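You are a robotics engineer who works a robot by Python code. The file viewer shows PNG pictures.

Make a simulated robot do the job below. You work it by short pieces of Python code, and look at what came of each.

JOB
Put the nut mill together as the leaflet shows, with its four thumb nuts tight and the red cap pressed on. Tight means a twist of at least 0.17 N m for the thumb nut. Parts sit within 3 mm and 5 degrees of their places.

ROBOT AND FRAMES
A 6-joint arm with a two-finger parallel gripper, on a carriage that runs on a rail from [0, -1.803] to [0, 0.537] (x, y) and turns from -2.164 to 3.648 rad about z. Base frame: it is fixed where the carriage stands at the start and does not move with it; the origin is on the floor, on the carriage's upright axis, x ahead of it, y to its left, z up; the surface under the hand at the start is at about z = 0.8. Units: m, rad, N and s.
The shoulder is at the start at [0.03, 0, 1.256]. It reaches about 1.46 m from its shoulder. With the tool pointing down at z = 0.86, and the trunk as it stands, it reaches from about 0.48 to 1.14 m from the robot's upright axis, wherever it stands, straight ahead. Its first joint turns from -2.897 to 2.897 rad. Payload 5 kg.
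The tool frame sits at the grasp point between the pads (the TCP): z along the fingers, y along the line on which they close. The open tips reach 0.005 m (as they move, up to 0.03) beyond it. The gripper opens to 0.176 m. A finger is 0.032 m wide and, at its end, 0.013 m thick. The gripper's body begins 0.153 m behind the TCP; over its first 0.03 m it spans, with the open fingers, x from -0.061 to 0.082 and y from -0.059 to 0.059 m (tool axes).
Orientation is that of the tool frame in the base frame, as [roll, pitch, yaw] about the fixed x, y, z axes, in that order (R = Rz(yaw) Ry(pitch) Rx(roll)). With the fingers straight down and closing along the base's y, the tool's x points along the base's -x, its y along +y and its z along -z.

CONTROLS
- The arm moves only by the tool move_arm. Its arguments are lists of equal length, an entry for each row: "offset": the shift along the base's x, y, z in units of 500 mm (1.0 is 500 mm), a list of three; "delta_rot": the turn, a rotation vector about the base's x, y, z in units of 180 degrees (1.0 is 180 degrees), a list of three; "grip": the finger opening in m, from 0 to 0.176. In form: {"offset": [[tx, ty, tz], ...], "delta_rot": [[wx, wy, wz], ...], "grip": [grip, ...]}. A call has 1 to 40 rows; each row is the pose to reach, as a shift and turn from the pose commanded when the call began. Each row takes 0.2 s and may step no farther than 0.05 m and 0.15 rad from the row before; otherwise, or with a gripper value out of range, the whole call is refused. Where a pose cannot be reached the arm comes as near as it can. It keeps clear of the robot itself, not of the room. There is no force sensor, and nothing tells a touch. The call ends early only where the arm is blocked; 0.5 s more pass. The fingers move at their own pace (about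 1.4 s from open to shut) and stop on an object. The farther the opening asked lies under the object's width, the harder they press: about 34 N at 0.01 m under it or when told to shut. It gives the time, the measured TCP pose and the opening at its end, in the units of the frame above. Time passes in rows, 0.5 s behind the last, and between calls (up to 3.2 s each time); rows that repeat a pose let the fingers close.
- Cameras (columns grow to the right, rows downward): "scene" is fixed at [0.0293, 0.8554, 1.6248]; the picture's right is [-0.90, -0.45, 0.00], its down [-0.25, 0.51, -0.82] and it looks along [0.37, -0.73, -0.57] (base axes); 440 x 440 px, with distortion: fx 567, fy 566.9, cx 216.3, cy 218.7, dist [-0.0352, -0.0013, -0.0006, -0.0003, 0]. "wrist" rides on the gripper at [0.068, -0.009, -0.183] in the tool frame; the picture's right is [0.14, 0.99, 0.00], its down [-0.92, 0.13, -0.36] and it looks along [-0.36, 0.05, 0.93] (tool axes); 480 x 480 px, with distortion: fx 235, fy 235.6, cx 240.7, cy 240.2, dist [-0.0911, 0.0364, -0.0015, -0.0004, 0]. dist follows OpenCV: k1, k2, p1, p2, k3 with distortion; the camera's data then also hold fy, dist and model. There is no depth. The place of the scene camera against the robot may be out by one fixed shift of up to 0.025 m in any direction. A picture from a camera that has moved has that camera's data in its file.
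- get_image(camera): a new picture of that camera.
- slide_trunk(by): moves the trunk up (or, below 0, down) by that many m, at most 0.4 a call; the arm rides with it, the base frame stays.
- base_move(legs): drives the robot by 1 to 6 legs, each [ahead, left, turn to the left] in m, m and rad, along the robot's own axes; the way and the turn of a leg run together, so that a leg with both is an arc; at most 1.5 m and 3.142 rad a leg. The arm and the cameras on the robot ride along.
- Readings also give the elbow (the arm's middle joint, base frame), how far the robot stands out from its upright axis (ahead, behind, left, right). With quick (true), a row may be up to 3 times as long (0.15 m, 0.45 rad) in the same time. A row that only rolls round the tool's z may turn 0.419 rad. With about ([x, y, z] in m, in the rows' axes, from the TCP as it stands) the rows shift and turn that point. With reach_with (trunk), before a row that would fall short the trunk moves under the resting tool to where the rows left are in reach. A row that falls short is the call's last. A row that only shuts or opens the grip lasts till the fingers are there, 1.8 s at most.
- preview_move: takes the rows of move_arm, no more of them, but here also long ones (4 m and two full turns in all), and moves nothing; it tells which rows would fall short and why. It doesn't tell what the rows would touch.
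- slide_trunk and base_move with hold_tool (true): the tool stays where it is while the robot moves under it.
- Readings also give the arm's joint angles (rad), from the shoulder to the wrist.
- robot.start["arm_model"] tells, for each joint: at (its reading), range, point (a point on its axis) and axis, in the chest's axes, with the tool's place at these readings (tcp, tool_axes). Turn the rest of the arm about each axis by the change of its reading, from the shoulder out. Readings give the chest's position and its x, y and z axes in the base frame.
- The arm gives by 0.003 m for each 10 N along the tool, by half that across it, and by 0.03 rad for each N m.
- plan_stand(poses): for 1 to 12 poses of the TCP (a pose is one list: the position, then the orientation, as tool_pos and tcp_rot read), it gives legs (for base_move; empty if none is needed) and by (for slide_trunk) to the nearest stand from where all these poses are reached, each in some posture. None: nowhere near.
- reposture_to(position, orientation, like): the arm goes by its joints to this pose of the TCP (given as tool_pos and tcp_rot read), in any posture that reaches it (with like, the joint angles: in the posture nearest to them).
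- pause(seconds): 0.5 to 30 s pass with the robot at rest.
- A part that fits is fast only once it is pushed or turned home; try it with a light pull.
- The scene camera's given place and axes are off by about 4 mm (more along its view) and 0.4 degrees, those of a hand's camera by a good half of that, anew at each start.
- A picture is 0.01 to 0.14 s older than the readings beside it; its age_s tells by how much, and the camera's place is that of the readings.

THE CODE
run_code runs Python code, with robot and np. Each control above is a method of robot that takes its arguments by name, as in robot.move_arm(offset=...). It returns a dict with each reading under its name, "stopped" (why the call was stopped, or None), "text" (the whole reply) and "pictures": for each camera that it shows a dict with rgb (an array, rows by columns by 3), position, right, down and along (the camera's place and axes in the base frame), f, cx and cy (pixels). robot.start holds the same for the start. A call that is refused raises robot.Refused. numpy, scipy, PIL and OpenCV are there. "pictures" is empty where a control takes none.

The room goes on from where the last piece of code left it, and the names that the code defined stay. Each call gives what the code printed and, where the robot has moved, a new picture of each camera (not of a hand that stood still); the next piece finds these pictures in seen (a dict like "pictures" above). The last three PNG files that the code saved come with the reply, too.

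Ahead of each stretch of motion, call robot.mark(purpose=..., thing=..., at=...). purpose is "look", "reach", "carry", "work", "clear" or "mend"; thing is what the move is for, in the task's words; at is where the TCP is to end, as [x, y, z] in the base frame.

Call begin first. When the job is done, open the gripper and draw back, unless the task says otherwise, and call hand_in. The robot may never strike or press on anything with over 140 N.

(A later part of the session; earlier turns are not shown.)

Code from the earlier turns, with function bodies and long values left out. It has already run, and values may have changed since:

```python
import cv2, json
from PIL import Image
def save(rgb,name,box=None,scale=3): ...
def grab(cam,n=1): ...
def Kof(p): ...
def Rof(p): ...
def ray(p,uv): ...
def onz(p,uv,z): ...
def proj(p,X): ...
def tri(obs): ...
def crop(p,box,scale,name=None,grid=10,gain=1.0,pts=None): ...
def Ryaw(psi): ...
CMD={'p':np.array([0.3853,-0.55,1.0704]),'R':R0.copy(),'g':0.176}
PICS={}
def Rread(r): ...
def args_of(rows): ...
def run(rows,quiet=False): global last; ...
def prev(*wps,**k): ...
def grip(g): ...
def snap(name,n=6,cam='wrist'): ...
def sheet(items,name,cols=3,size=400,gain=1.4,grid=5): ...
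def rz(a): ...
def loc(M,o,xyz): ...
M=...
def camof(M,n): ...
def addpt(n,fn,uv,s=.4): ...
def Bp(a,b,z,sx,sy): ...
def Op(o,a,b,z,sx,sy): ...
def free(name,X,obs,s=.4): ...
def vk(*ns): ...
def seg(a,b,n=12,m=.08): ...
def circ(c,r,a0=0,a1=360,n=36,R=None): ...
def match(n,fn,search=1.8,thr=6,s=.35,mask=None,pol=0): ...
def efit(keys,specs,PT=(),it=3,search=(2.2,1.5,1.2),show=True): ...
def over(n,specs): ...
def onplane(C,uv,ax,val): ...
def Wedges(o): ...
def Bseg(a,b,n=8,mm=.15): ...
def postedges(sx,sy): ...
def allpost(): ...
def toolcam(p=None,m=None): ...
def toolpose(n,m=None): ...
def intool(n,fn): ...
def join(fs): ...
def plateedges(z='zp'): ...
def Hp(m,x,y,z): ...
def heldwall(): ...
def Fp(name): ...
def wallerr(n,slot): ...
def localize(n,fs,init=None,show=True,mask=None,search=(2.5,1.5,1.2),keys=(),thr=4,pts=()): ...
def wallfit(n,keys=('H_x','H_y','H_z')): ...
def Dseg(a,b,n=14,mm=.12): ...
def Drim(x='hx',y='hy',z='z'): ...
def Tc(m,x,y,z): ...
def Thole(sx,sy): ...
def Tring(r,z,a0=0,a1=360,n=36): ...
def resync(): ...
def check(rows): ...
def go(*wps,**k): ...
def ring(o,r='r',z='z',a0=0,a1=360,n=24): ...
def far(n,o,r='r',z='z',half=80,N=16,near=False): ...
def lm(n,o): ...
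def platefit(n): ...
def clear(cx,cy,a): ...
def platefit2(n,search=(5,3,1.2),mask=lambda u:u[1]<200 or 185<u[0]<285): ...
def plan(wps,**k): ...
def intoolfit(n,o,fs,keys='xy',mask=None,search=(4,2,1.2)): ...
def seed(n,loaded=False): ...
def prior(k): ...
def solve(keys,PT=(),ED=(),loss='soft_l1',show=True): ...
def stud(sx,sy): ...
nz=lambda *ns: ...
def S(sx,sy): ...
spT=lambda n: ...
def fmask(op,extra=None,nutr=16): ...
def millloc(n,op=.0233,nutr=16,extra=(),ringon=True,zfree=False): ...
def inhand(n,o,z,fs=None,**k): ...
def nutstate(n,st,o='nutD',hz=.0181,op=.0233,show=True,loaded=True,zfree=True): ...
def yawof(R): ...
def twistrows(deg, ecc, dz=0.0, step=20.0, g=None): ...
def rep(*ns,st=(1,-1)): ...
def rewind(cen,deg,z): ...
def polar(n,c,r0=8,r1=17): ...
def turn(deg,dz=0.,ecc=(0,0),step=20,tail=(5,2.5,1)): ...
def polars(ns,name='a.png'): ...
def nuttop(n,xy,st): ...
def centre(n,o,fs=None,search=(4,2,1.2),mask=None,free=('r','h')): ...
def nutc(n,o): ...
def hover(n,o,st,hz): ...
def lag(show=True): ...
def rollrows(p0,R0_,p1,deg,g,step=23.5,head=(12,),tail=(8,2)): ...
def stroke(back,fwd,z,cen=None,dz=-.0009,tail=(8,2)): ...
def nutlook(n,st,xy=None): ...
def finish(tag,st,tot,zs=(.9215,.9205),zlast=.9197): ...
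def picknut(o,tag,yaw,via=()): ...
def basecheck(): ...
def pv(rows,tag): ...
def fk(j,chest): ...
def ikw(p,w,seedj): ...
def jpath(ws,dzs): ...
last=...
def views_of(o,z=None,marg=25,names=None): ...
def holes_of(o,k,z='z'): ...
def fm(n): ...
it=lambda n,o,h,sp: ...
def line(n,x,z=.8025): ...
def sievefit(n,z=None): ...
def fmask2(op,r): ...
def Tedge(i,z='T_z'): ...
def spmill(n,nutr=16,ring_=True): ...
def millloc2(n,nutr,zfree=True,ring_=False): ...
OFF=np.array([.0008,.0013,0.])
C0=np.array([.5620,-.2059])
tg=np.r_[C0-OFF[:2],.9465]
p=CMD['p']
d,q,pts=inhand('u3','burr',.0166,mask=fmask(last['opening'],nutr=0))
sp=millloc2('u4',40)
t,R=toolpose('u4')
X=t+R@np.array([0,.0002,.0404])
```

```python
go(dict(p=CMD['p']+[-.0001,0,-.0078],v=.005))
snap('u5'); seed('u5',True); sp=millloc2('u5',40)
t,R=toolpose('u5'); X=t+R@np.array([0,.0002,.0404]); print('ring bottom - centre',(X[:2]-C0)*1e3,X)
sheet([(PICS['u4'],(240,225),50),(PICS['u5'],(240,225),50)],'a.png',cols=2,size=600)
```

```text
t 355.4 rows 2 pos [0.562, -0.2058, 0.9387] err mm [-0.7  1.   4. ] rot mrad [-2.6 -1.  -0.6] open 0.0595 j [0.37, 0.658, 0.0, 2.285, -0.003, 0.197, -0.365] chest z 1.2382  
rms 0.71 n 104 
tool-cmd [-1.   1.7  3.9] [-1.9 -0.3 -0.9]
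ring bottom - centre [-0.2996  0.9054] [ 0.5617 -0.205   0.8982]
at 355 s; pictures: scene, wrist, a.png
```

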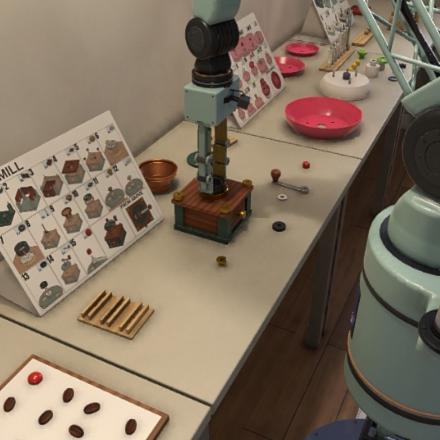

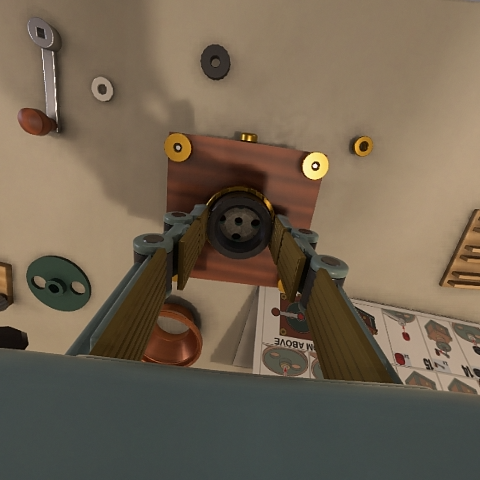

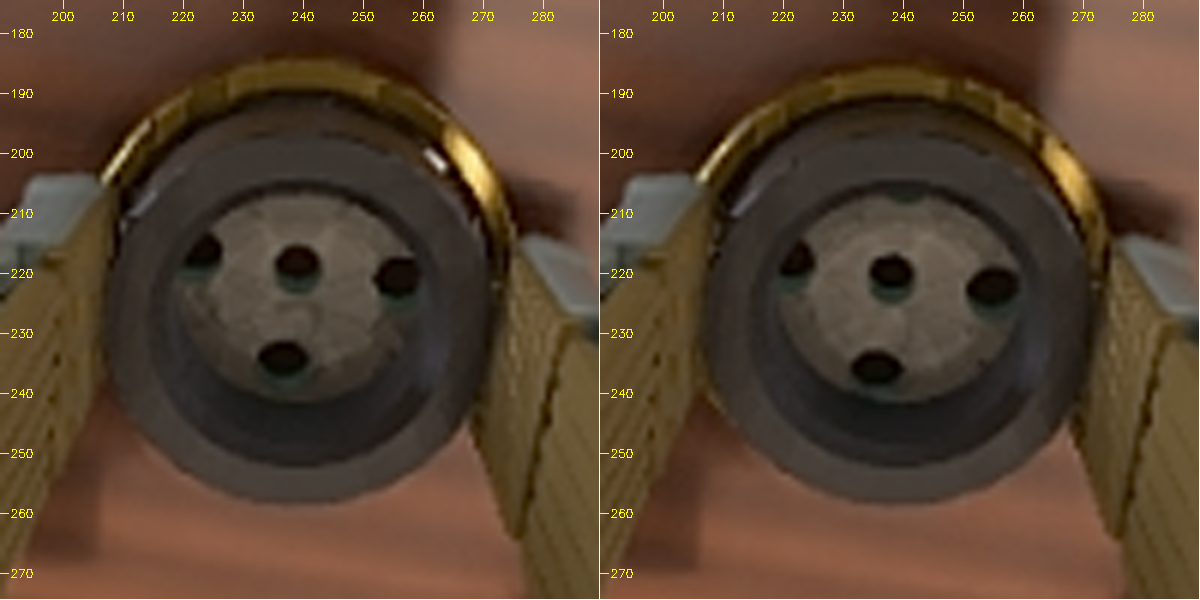

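```python
for n in ['v1','v2','v3','v4','v5','u1']:
    print(n,toolpose(n)[0],proj(camof(M,n),np.array([.61,-.5076,.8263])), PICS[n]['read']['tool_pos'], PICS[n]['cmd']['p'], PICS[n]['read']['opening'])
Mk=dict(M); M.update(burr_x=.61,burr_y=-.5076,burr_z=.8263,burr_r=.0298)
its=[]
for n in ['v1','v4','v5','nA9','nB10','nC1594','nD23','sc8']:
    C=camof(M,n); c=proj(C,np.array([.61,-.5076,.815])).ravel()
    if not(15<c[0]<465 and 15<c[1]<465): continue
    pts=np.vstack([proj(C,circ(np.array([.61,-.5076,z]),.0298,0,360,16)[:,0]) for z in (.8263,.8025)])
    its.append((PICS[n],c,28,pts))
sheet(its,'a.png',cols=3,size=420)
s=snap('sc_u5',8,'scene'); C=camof(M,'sc_u5'); c=proj(C,np.r_[C0,.905]).ravel()
sheet([(s,c,22),(PICS['sc8'],(25,252),22)],'b.png',cols=2,size=600,gain=1.6)
```

```text
v1 [ 0.84   -0.5688  0.8614] [ 382.6292 -112.9318] [0.8378, -0.5696, 0.8612] [ 0.8398 -0.5705  0.8615] 0.0851
v2 [ 0.8414 -0.5626  0.8321] [ 427.806  -232.4338] [0.8396, -0.5642, 0.8314] [ 0.841  -0.5646  0.8325] 0.0597
v3 [ 0.5568 -0.207   0.9349] [  5.6228 194.5789] [0.5561, -0.2089, 0.9354] [ 0.556  -0.2086  0.935 ] 0.0597
v4 [ 0.5559 -0.207   0.9313] [  2.9683 195.4237] [0.555, -0.2076, 0.9317] [ 0.5555 -0.2083  0.9285] 0.0597
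v5 [ 0.5561 -0.207   0.9314] [  3.1616 195.3177] [0.555, -0.2077, 0.9316] [ 0.5557 -0.2081  0.931 ] 0.0737
u1 [ 0.6103 -0.5058  0.8631] [237.5167 222.2741] [0.6094, -0.5054, 0.8634] [ 0.6089 -0.5084  0.862 ] 0.0803
at 355 s; pictures: a.png, b.png
```

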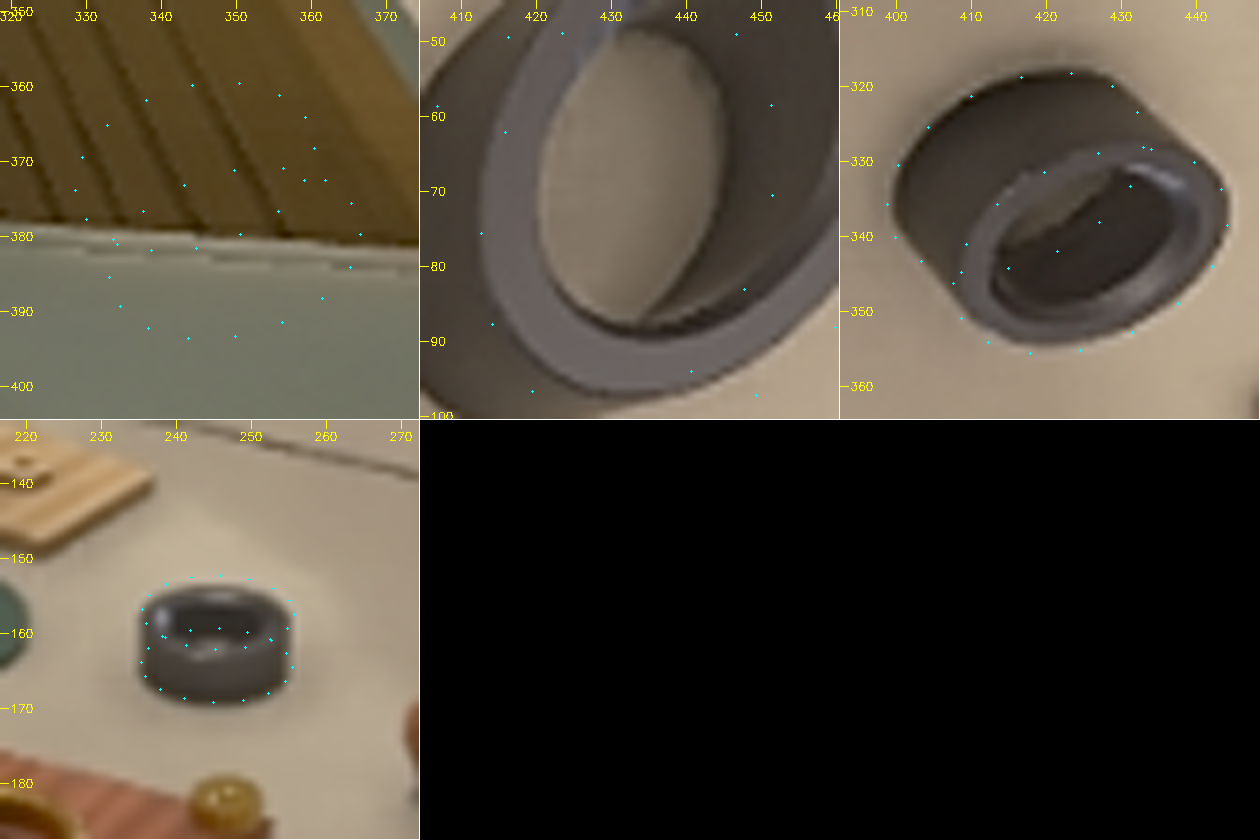

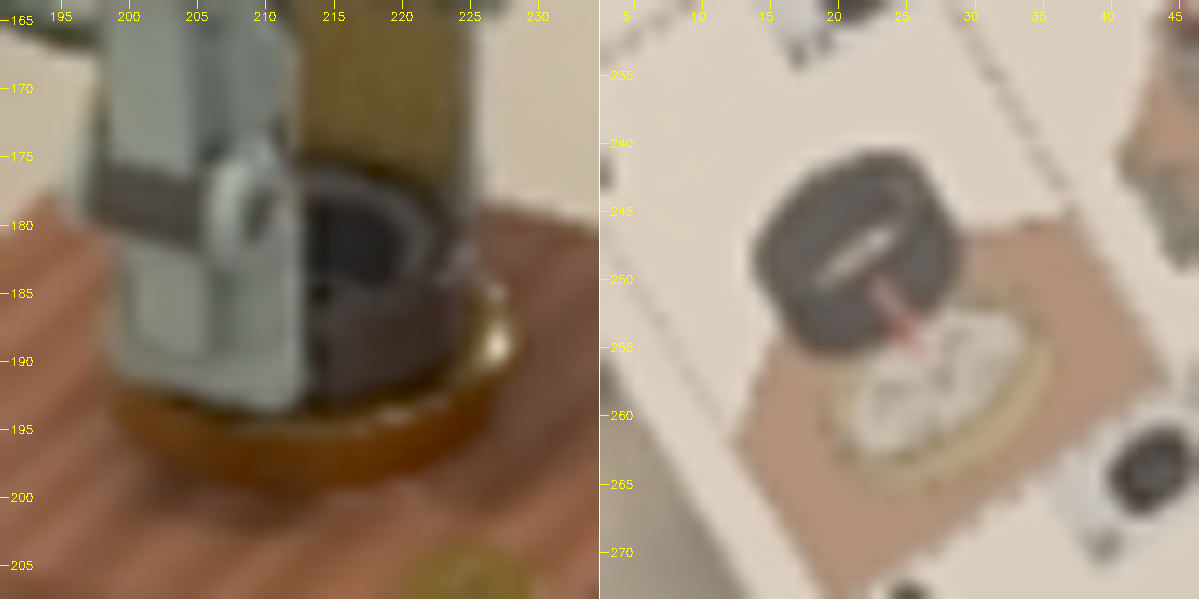

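```python
robot.mark(purpose='clear',thing='burr ring',at=(CMD['p']+[0,0,.0035]).tolist())
run([(CMD['p']+[0,0,.003],CMD['R'],.03),(CMD['p']+[0,0,.0035],CMD['R'],.074),(CMD['p']+[0,0,.0035],CMD['R'],.074)])
snap('u6'); seed('u6'); sp=millloc2('u6',40)
t,R=toolpose('u6'); M.update(burr_x=C0[0],burr_y=C0[1],burr_z=.922,burr_r=.0294,burr_h=.0227)
n='u6'; s2=[(n,join([ring('burr','h',n=24),far(n,'burr',half=170,N=32)]),dict(mask=fmask(last['opening'],nutr=0)))]
efit(['burr_x','burr_y','burr_z'],s2,search=(2,1.5,1.2)); print([M['burr_'+k] for k in 'xyz'])
sheet([(PICS['u5'],(240,225),50),(PICS['u6'],(240,225),50,over(n,s2))],'a.png',cols=2,size=600)
```

```text
t 356.3 rows 3 pos [0.5632, -0.2062, 0.9369] err mm [ 0.5  0.6 -1.3] rot mrad [-2.6 -1.  -0.6] open 0.0739 j [0.368, 0.66, 0.0, 2.285, -0.003, 0.197, -0.365] chest z 1.238  
rms 0.86 n 108 
tool-cmd [ 0.2  2.2 -0.9] [-1.7 -0.2 -0.8]
rms 0.91 n 55 burr_x=562.1±0.1, burr_y=-205.1±0.1, burr_z=922.5±0.4
[np.float64(0.5620551969120087), np.float64(-0.20510147269002918), np.float64(0.9225340488606698)]
at 356 s; pictures: scene, wrist, a.png
```

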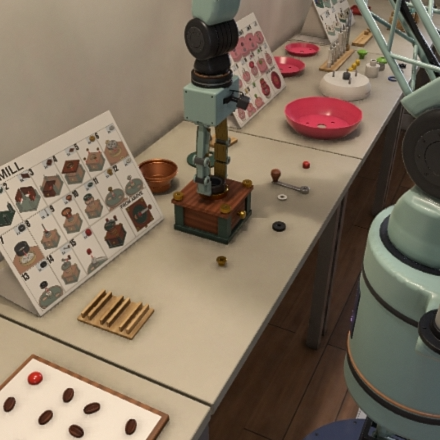

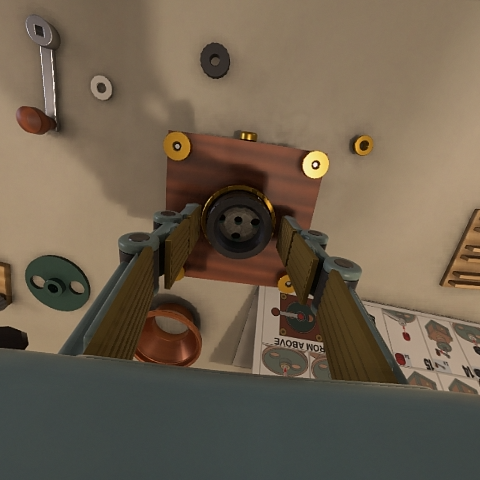

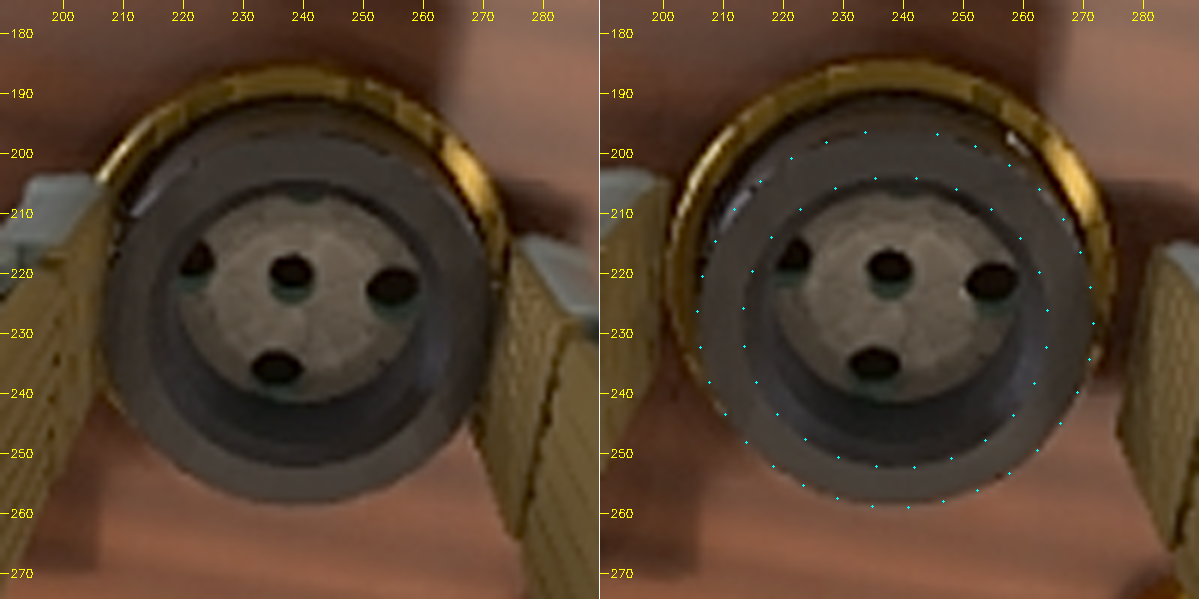

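```python
print({k:round(float(v),4) for k,v in M.items() if k.startswith('spin') or k.startswith('sp_')})
SP=np.array([.7728,-.5752])
its=[]
for n in PICS:
    if n.startswith('s_'): continue
    C=camof(M,n); X=np.r_[SP,.86]; c=proj(C,X).ravel(); dd=X-C['position']
    if dd@C['along']>0.05 and 20<c[0]<460 and 20<c[1]<345 : print(n,c.round(),round(np.linalg.norm(dd),3),np.round(C['position'],3))
```

```text
{}
sc0 [207. 127.] 1.78 [0.02  0.841 1.632]
w2c [ 24. 317.] 0.494 [ 0.494 -0.275  1.137]
sc2 [207. 127.] 1.78 [0.02  0.841 1.632]
sc3 [207. 127.] 1.78 [0.02  0.841 1.632]
sc4 [207. 127.] 1.78 [0.02  0.841 1.632]
sc5 [207. 127.] 1.78 [0.02  0.841 1.632]
sc6 [207. 127.] 1.78 [0.02  0.841 1.632]
sc7 [207. 127.] 1.78 [0.02  0.841 1.632]
scX [207. 127.] 1.78 [0.02  0.841 1.632]
v1 [242. 150.] 0.185 [ 0.773 -0.577  1.045]
v1b [243. 151.] 0.185 [ 0.772 -0.578  1.045]
sc8 [207. 127.] 1.78 [0.02  0.841 1.632]
v2 [234. 146.] 0.156 [ 0.774 -0.571  1.016]
sc_u5 [207. 127.] 1.78 [0.02  0.841 1.632]
at 356 s; pictures: none, as the robot has not moved
```

```python
def axis_pts(n,xy,zs): return proj(camof(M,n),np.array([[xy[0],xy[1],z] for z in zs]))
zs=np.arange(.80,.941,.01)
f=np.mean([PICS[k]['f32'] for k in ['sc0','sc2','sc3','sc4','sc5','sc6','sc7','sc8']],0); scm=dict(PICS['sc0']); scm['f32']=f; scm['rgb']=f.astype(np.uint8)
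sheet([(PICS['v1'],(242,150),60),(PICS['v2'],(234,146),60),(scm,(213,129),26),(PICS['u2'],(145,315),45),(PICS['u1'],(155,320),45),(PICS['w2c'],(35,310),35)],'a.png',cols=3,size=500)
Image.fromarray(cv2.resize(PICS['v1']['rgb'],None,fx=2,fy=2,interpolation=cv2.INTER_CUBIC)).save('b.png')
```

```text
at 356 s; pictures: a.png, b.png
```

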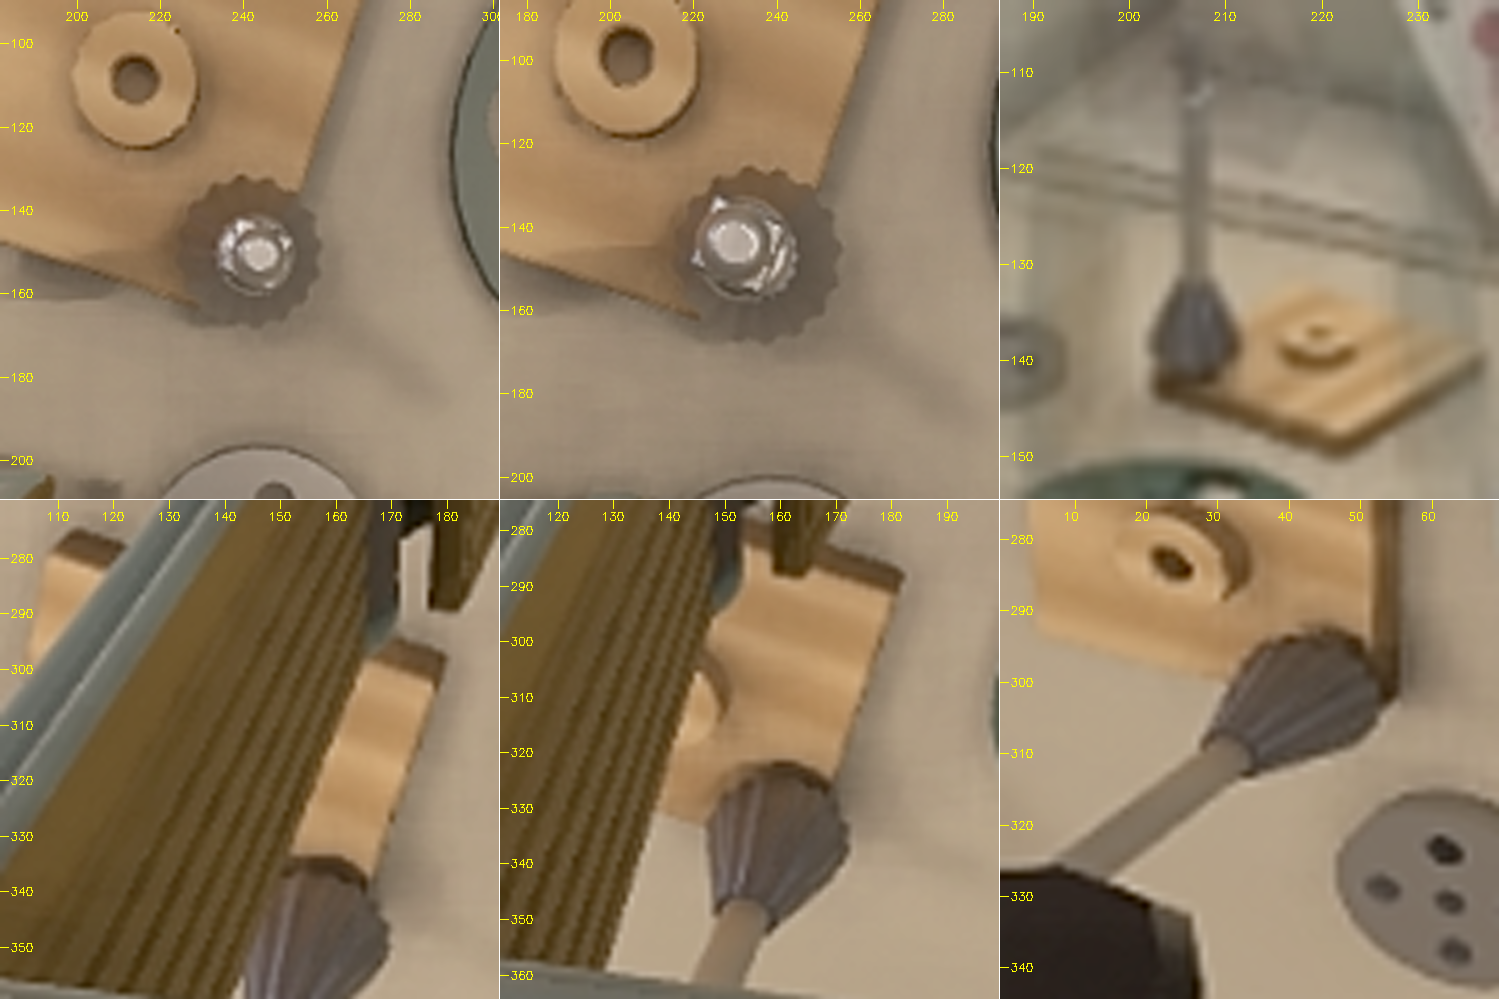

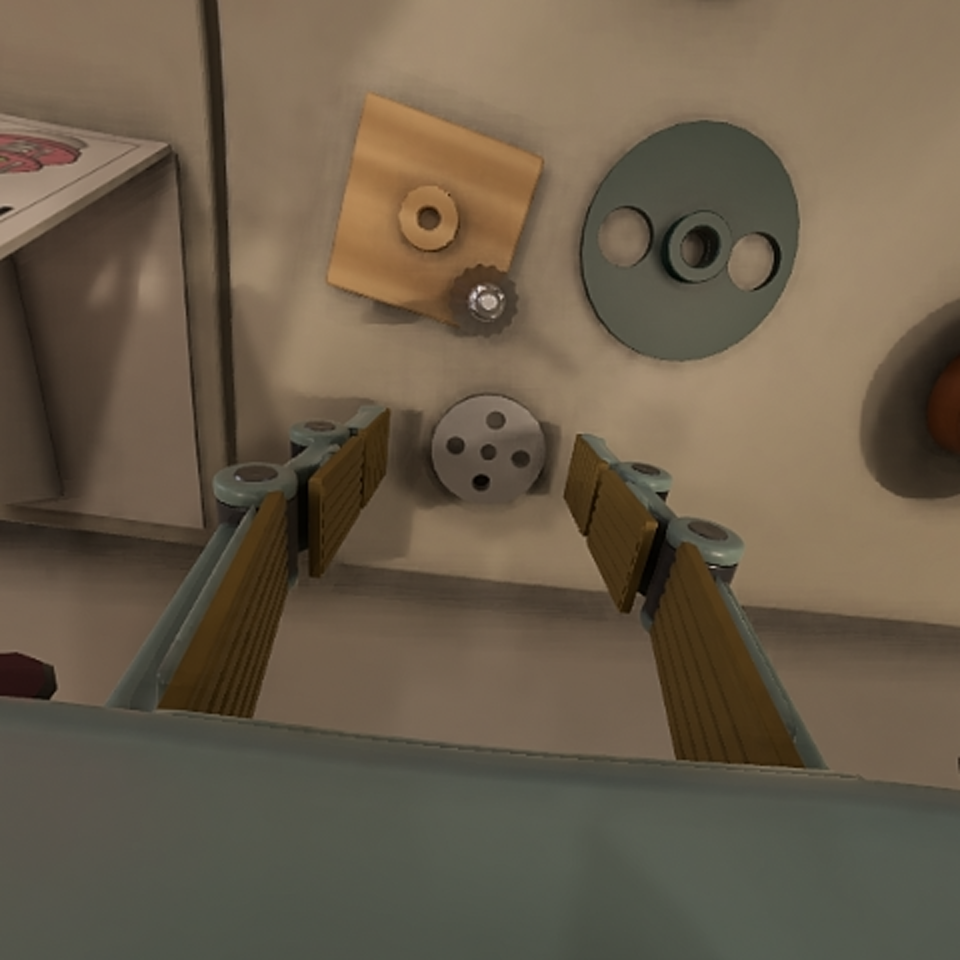

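```python
tg=np.r_[SP-OFF[:2],.968]
robot.mark(purpose='reach',thing='spindle',at=[*tg[:2],.905])
p=CMD['p']
go(dict(p=[p[0],p[1],.985],g=.074),dict(p=[.62,-.31,.992],g=.074,yaw=-3),dict(p=[tg[0]-.005,tg[1]+.008,.99],yaw=-11,g=.04),dict(p=tg,v=.02),rad=.03)
snap('p1'); seed('p1'); print(toolpose('p1')[0])
sheet([(PICS['p1'],(240,215),45,axis_pts('p1',SP,zs)),(PICS['p1'],(240,215),45)],'a.png',cols=2,size=700)
```

```text
t 359.8 rows 15 pos [0.7726, -0.5768, 0.9689] err mm [ 0.6 -0.3  0.9] rot mrad [ 2.7  5.6 -0.6] open 0.04 j [0.66, 0.955, 0.0, 1.33, -0.002, 0.862, -0.469] chest z 1.2381  
[ 0.7737 -0.5752  0.9685]
at 360 s; pictures: scene, wrist, a.png
```

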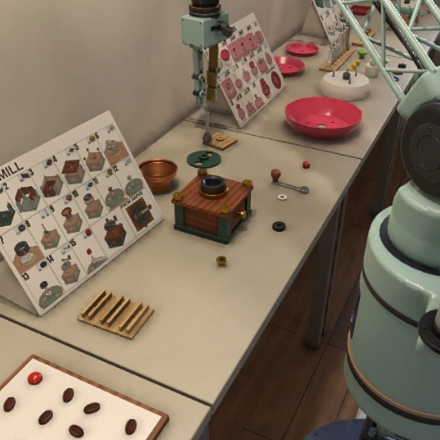

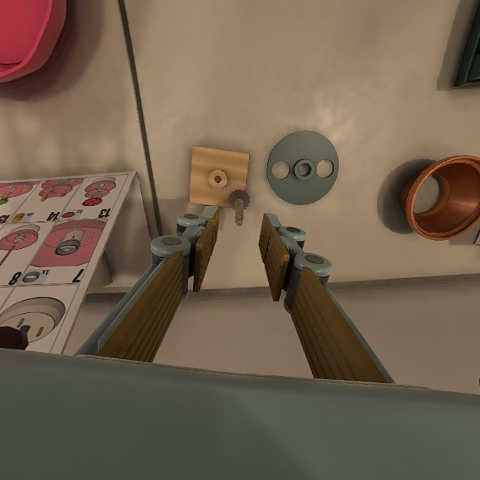

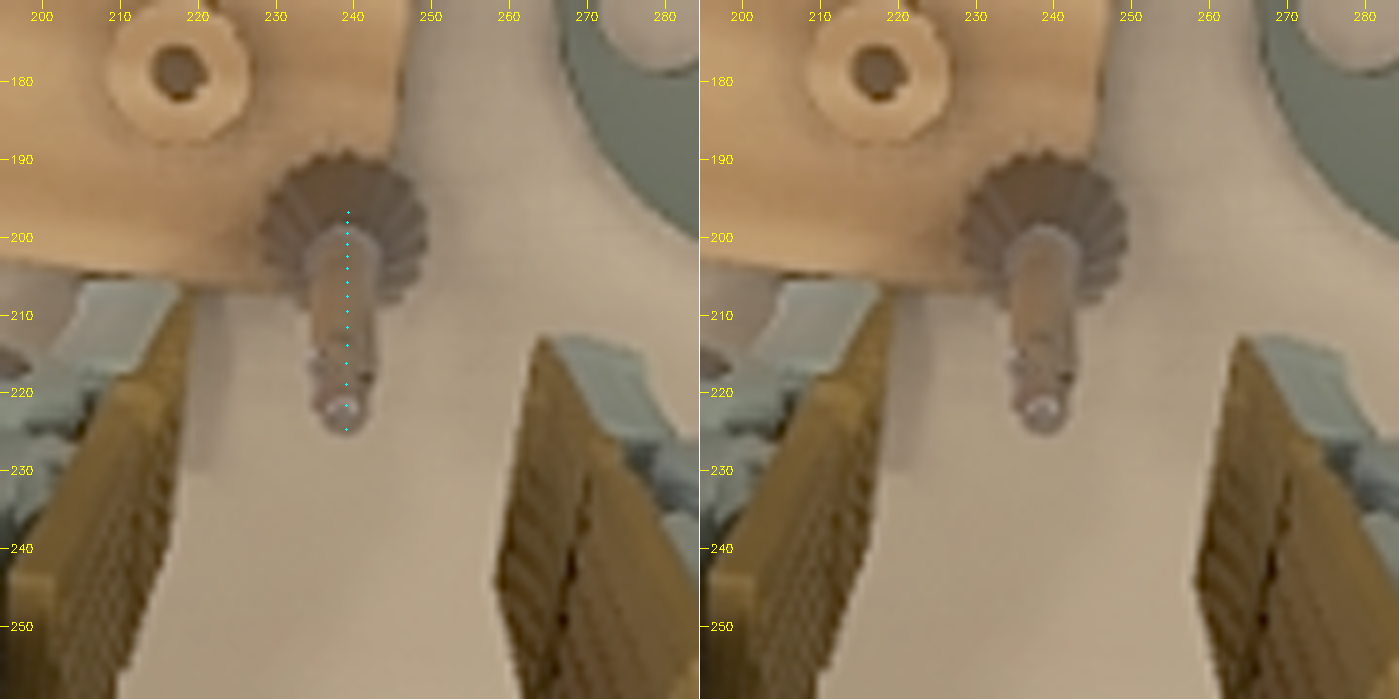

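```python
go(dict(p=[CMD['p'][0]-.0006,CMD['p'][1]-.0003,.905],v=.025))
snap('p2'); seed('p2'); t,R=toolpose('p2'); print(t)
tl=np.array([t+R@[0,.0003,z] for z in np.arange(-.03,.1,.01)])
sheet([(PICS['p2'],(240,228),40,proj(camof(M,'p2'),tl)),(PICS['p2'],(240,228),40)],'a.png',cols=2,size=750)
```

```text
t 361.0 rows 4 pos [0.7717, -0.5761, 0.9059] err mm [0.3 0.7 0.9] rot mrad [ 1.3  3.8 -0.6] open 0.04 j [0.661, 1.018, 0.0, 1.34, -0.002, 0.785, -0.469] chest z 1.238  
[ 0.7725 -0.5754  0.9057]
at 361 s; pictures: scene, wrist, a.png
```

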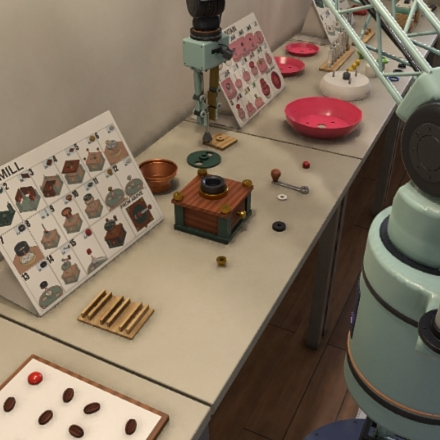

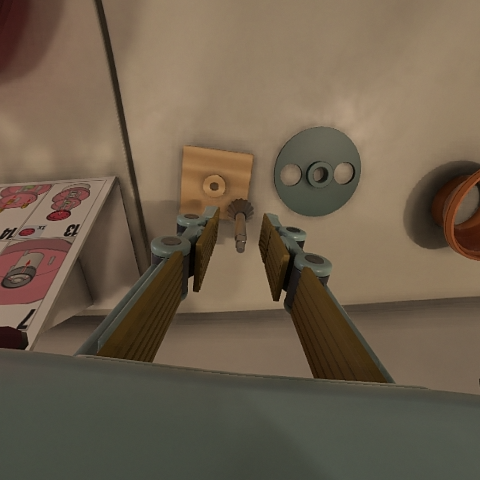

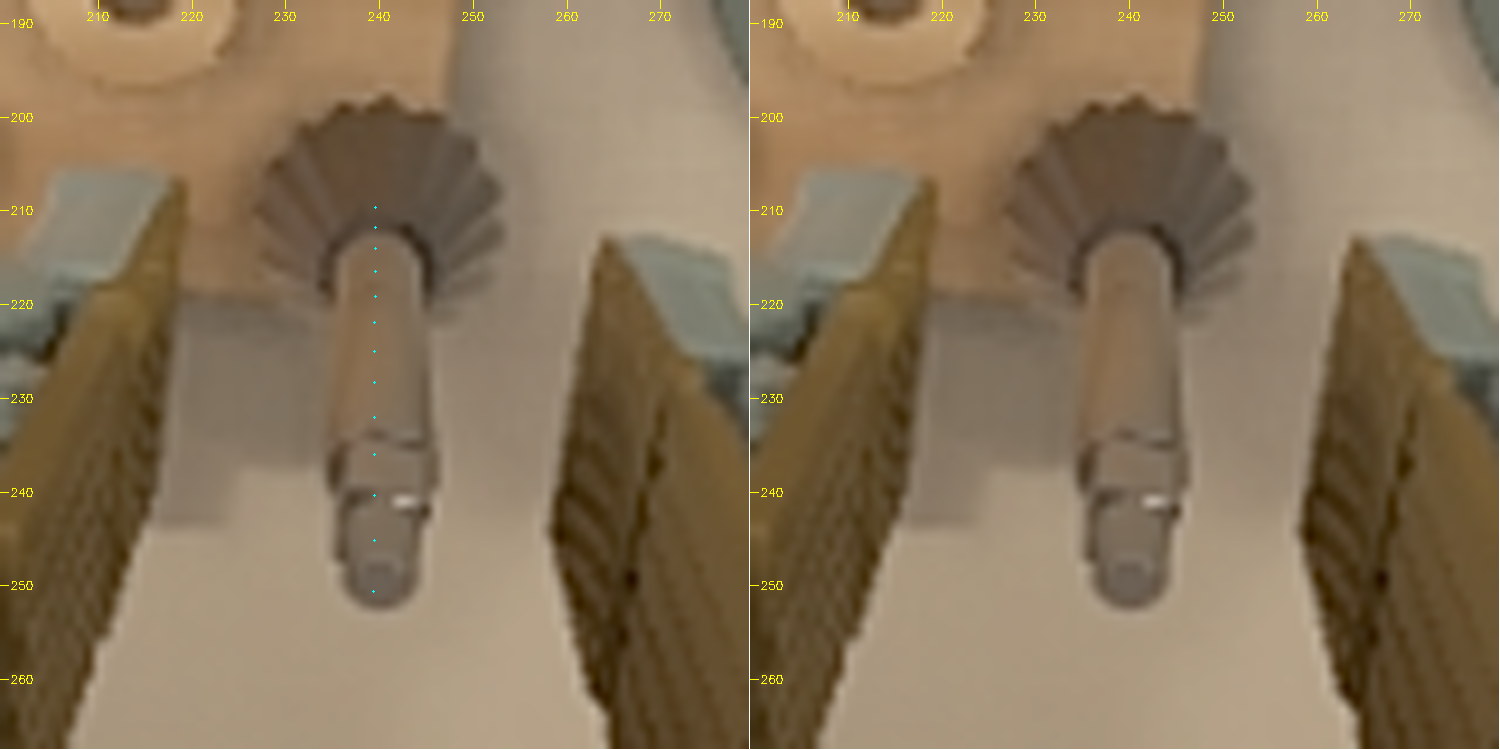

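```python
def tri2(obs):
    from scipy.optimize import least_squares
    f=lambda X:np.concatenate([proj(camof(M,n),X).ravel()-np.array(u) for n,u in obs])
    r=least_squares(f,[.77,-.57,.86]); return r.x, r.fun.round(2)
print('tip',tri2([('p2',(240.2,249.7)),('p1',(238.5,223)),('v1',(243.5,150.5)),('v2',(230.2,143.6))]))
print('cone',tri2([('p2',(240.1,210.7)),('p1',(238.8,199.3)),('v1',(241.7,150)),('v2',(234.6,146.8))]))
print('boss',tri2([('p1',(217.7,178.7)),('v1',(214.1,108.8)),('v2',(204.2,99)),('w2c',(23.8,283.3))]))
prof=[(.808,.004),(.812,.004),(.812,.013),(.818,.015),(.845,.0065),(.845,.005),(.908,.005),(.93,.003)]
its=[]
for n,h in [('u1',30),('w2c',32),('sc0',22),('p2',32)]:
    C=camof(M,n); pts=np.vstack([proj(C,circ(np.r_[SP,z],r,0,360,16)[:,0]) for z,r in prof]); c=proj(C,np.r_[SP,.85]).ravel()
    its.append((scm if n=='sc0' else PICS[n],c,h,pts))
sheet(its,'a.png',cols=2,size=650)
```

```text
tip (array([ 0.7729, -0.5749,  0.9334]), array([-0.51, -0.18,  0.86, -0.27,  1.26,  0.01, -1.01,  0.14]))
cone (array([ 0.7728, -0.5753,  0.8186]), array([-0.69,  0.04,  0.38, -0.  , -0.02, -0.11,  0.27,  0.11]))
boss (array([ 0.7422, -0.6029,  0.8195]), array([ 0.32, -0.04,  0.6 , -0.08, -0.87, -0.09,  0.4 ,  0.29]))
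at 361 s; pictures: a.png
```

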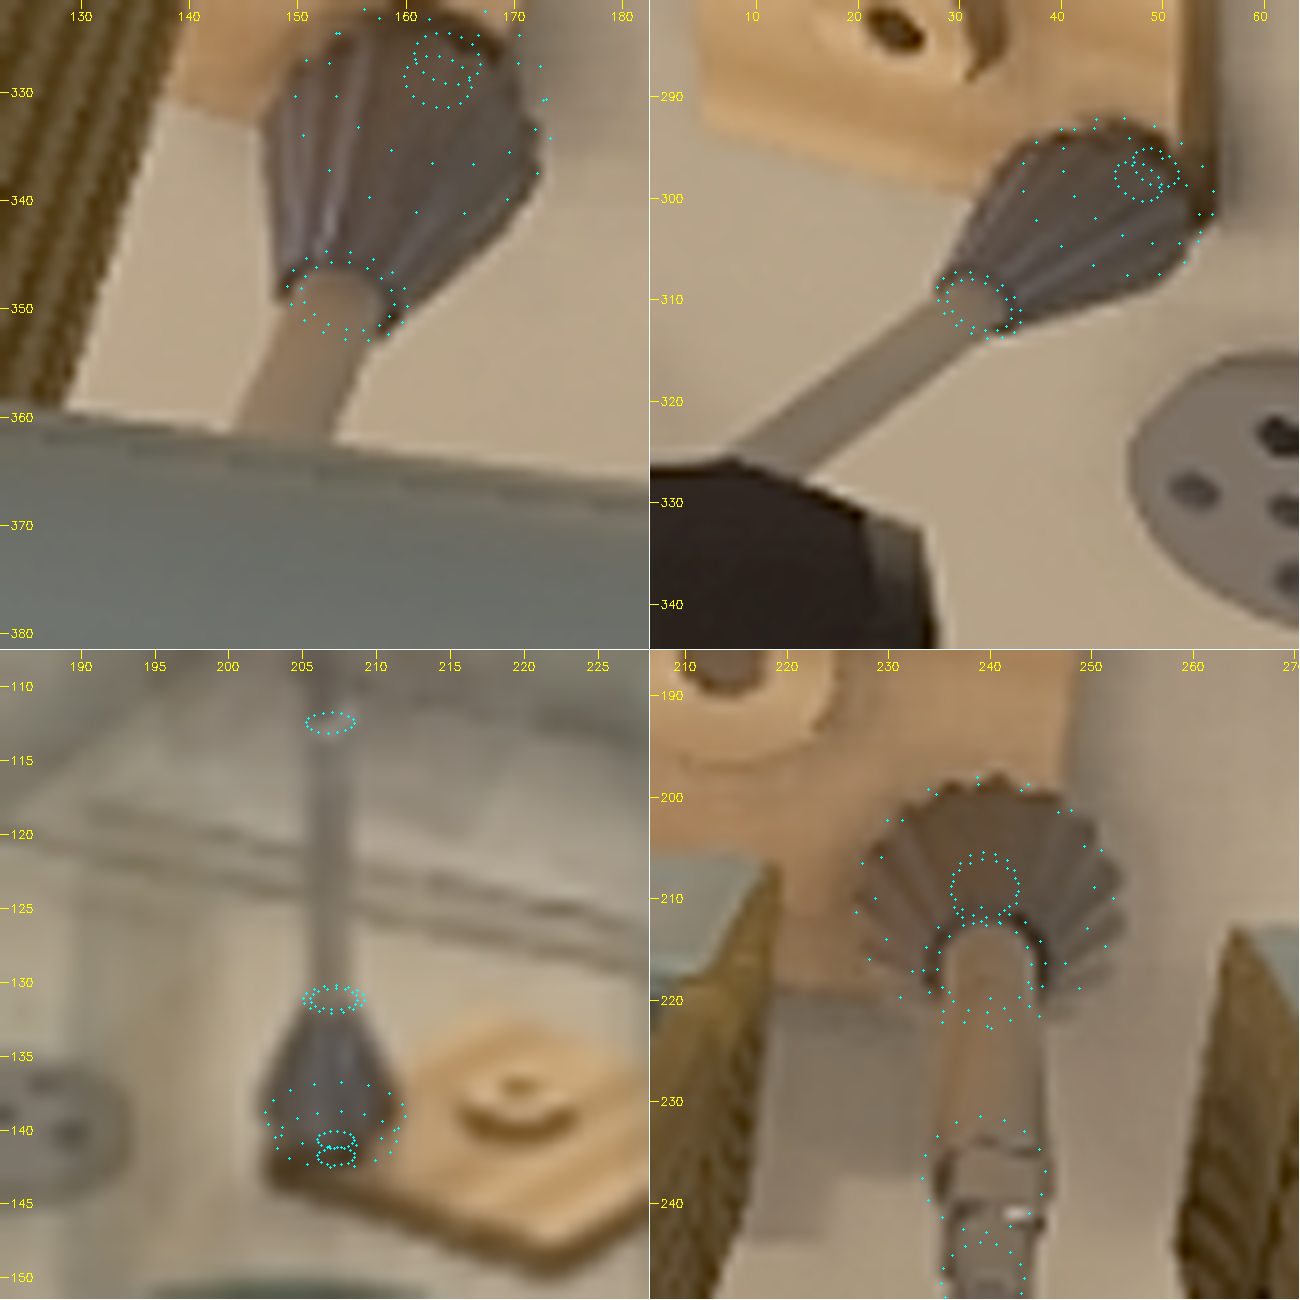

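```python
grip(0.0)
snap('p3'); seed('p3',True); t,R=toolpose('p3'); print(t)
tl=np.array([t+R@[0,.0003,z] for z in np.arange(-.03,.1,.01)])
sheet([(PICS['p3'],(240,228),40,proj(camof(M,'p3'),tl)),(PICS['p3'],(240,228),40)],'a.png',cols=2,size=750)
```

```text
t 361.7 rows 1 pos [0.7716, -0.5761, 0.9061] err mm [0.2 0.7 1.1] rot mrad [0.8 0.9 2.4] open 0.0099 j [0.661, 1.018, 0.0, 1.342, -0.002, 0.785, -0.469] chest z 1.238  
[ 0.7724 -0.5755  0.9062]
at 362 s; pictures: scene, wrist, a.png
```

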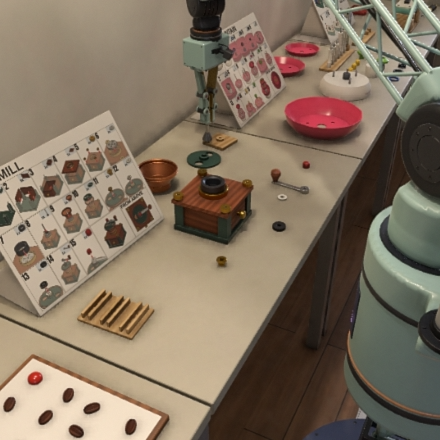

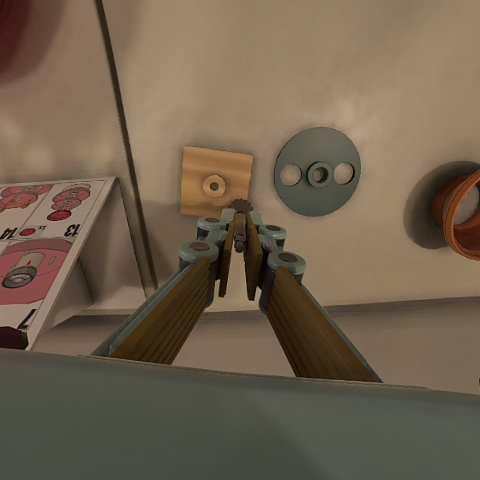

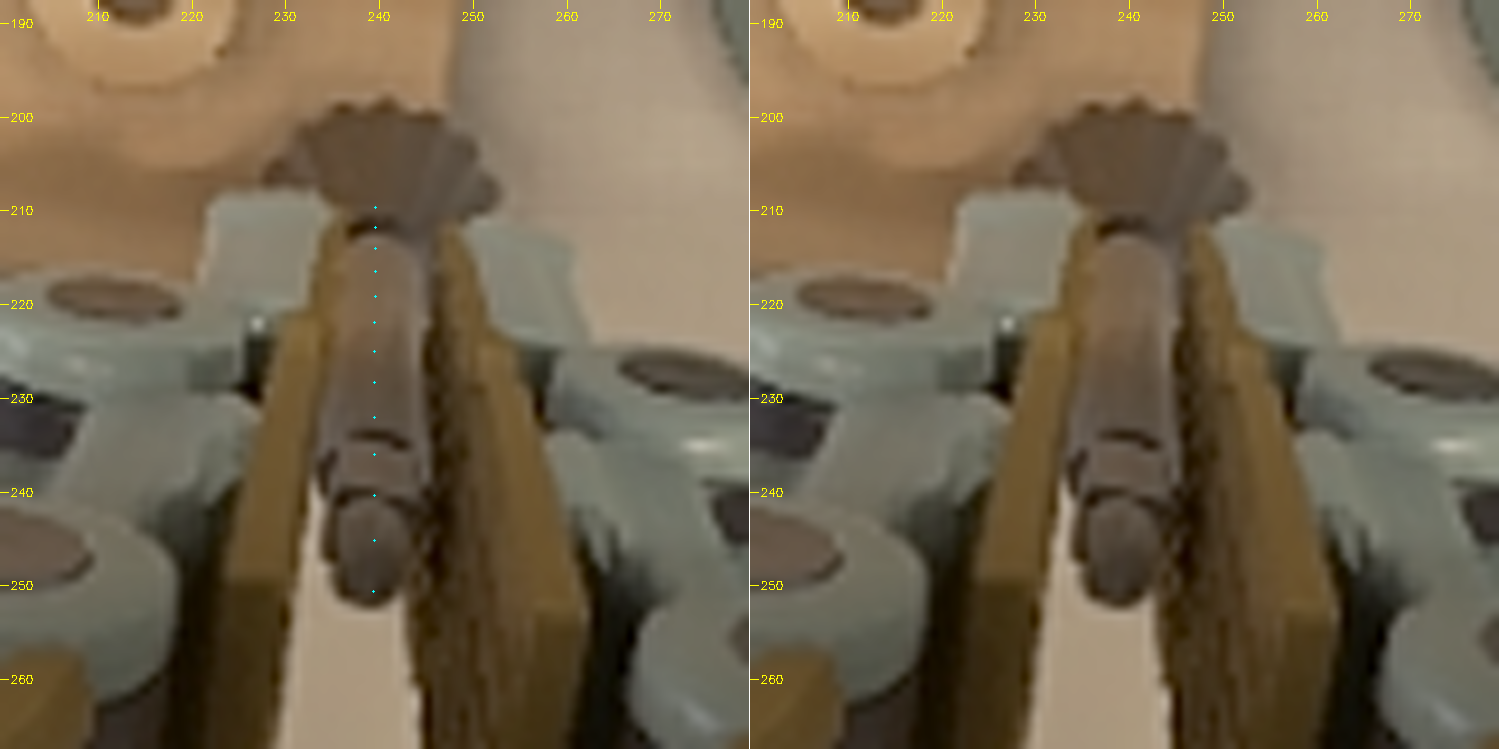

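```python
robot.mark(purpose='carry',thing='spindle',at=[.5612,-.2072,.99])
p=CMD['p']; go(dict(p=p+[0,0,.02],v=.012),dict(p=p+[0,0,.06],v=.03))
snap('p4'); seed('p4'); t,R=toolpose('p4'); print(t)
s=snap('sc_p4',16,'scene'); C=camof(M,'sc_p4'); zz=np.arange(.07,.121,.01); ax=proj(C,np.array([t+R@[0,0,z] for z in zz]))
sheet([(PICS['p4'],(235,205),40),(s,(210,122),22,ax),(s,(210,122),22)],'a.png',cols=3,size=600)
```

```text
t 363.1 rows 5 pos [0.7673, -0.5773, 0.9647] err mm [-4.1 -0.5 -0.3] rot mrad [1.2 2.8 2.4] open 0.0099 j [0.663, 0.955, 0.0, 1.337, -0.002, 0.852, -0.471] chest z 1.238  
[ 0.7708 -0.5757  0.9651]
at 363 s; pictures: scene, wrist, a.png
```

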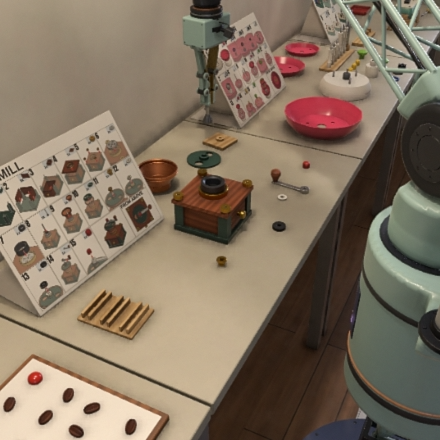

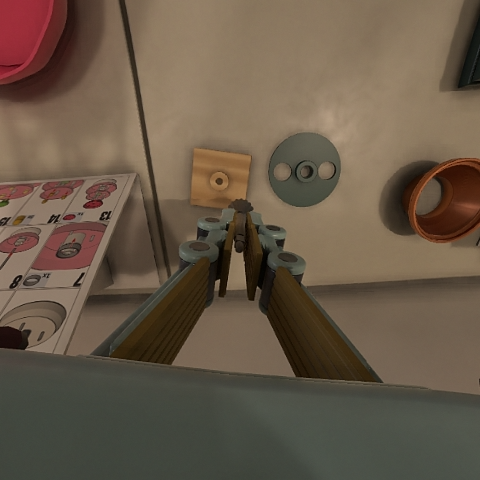

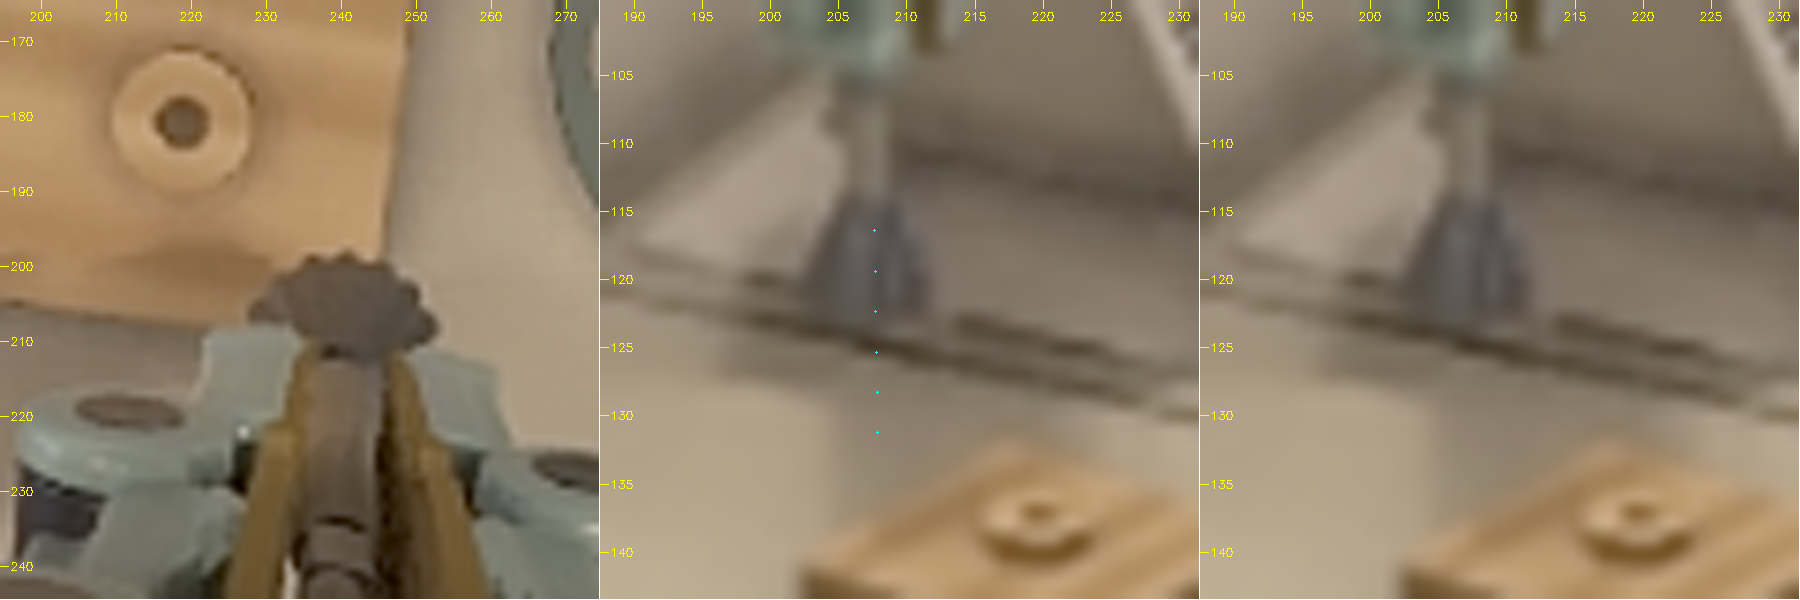

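```python
print('c1',tri2([('v1',(184,47)),('p1',(192.3,146.5)),('p2',(183.6,145.6))]))
print('c2',tri2([('v1',(271.4,78.8)),('p1',(249.7,153.3)),('p2',(253.3,154.2))]))
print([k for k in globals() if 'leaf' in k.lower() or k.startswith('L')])
ims=[]
names=['w0','b1','m1','r1','w1a','w1c','w2a','w2c','w3a','w3c','d1','d3','t1','t3','t5','x1','nD1','nA1','nA9','nB10']
for n in names:
    im=cv2.resize(PICS[n]['rgb'],(320,320),interpolation=cv2.INTER_AREA); cv2.putText(im,n,(5,310),0,.7,(255,255,0),2); ims.append(im)
Image.fromarray(np.vstack([np.hstack(ims[i:i+5]) for i in range(0,20,5)])).save('a.png')
```

```text
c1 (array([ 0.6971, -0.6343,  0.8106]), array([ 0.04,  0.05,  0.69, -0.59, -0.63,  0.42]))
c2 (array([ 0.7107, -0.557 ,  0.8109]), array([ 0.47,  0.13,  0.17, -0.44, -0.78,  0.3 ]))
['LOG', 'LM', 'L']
at 363 s; pictures: a.png
```

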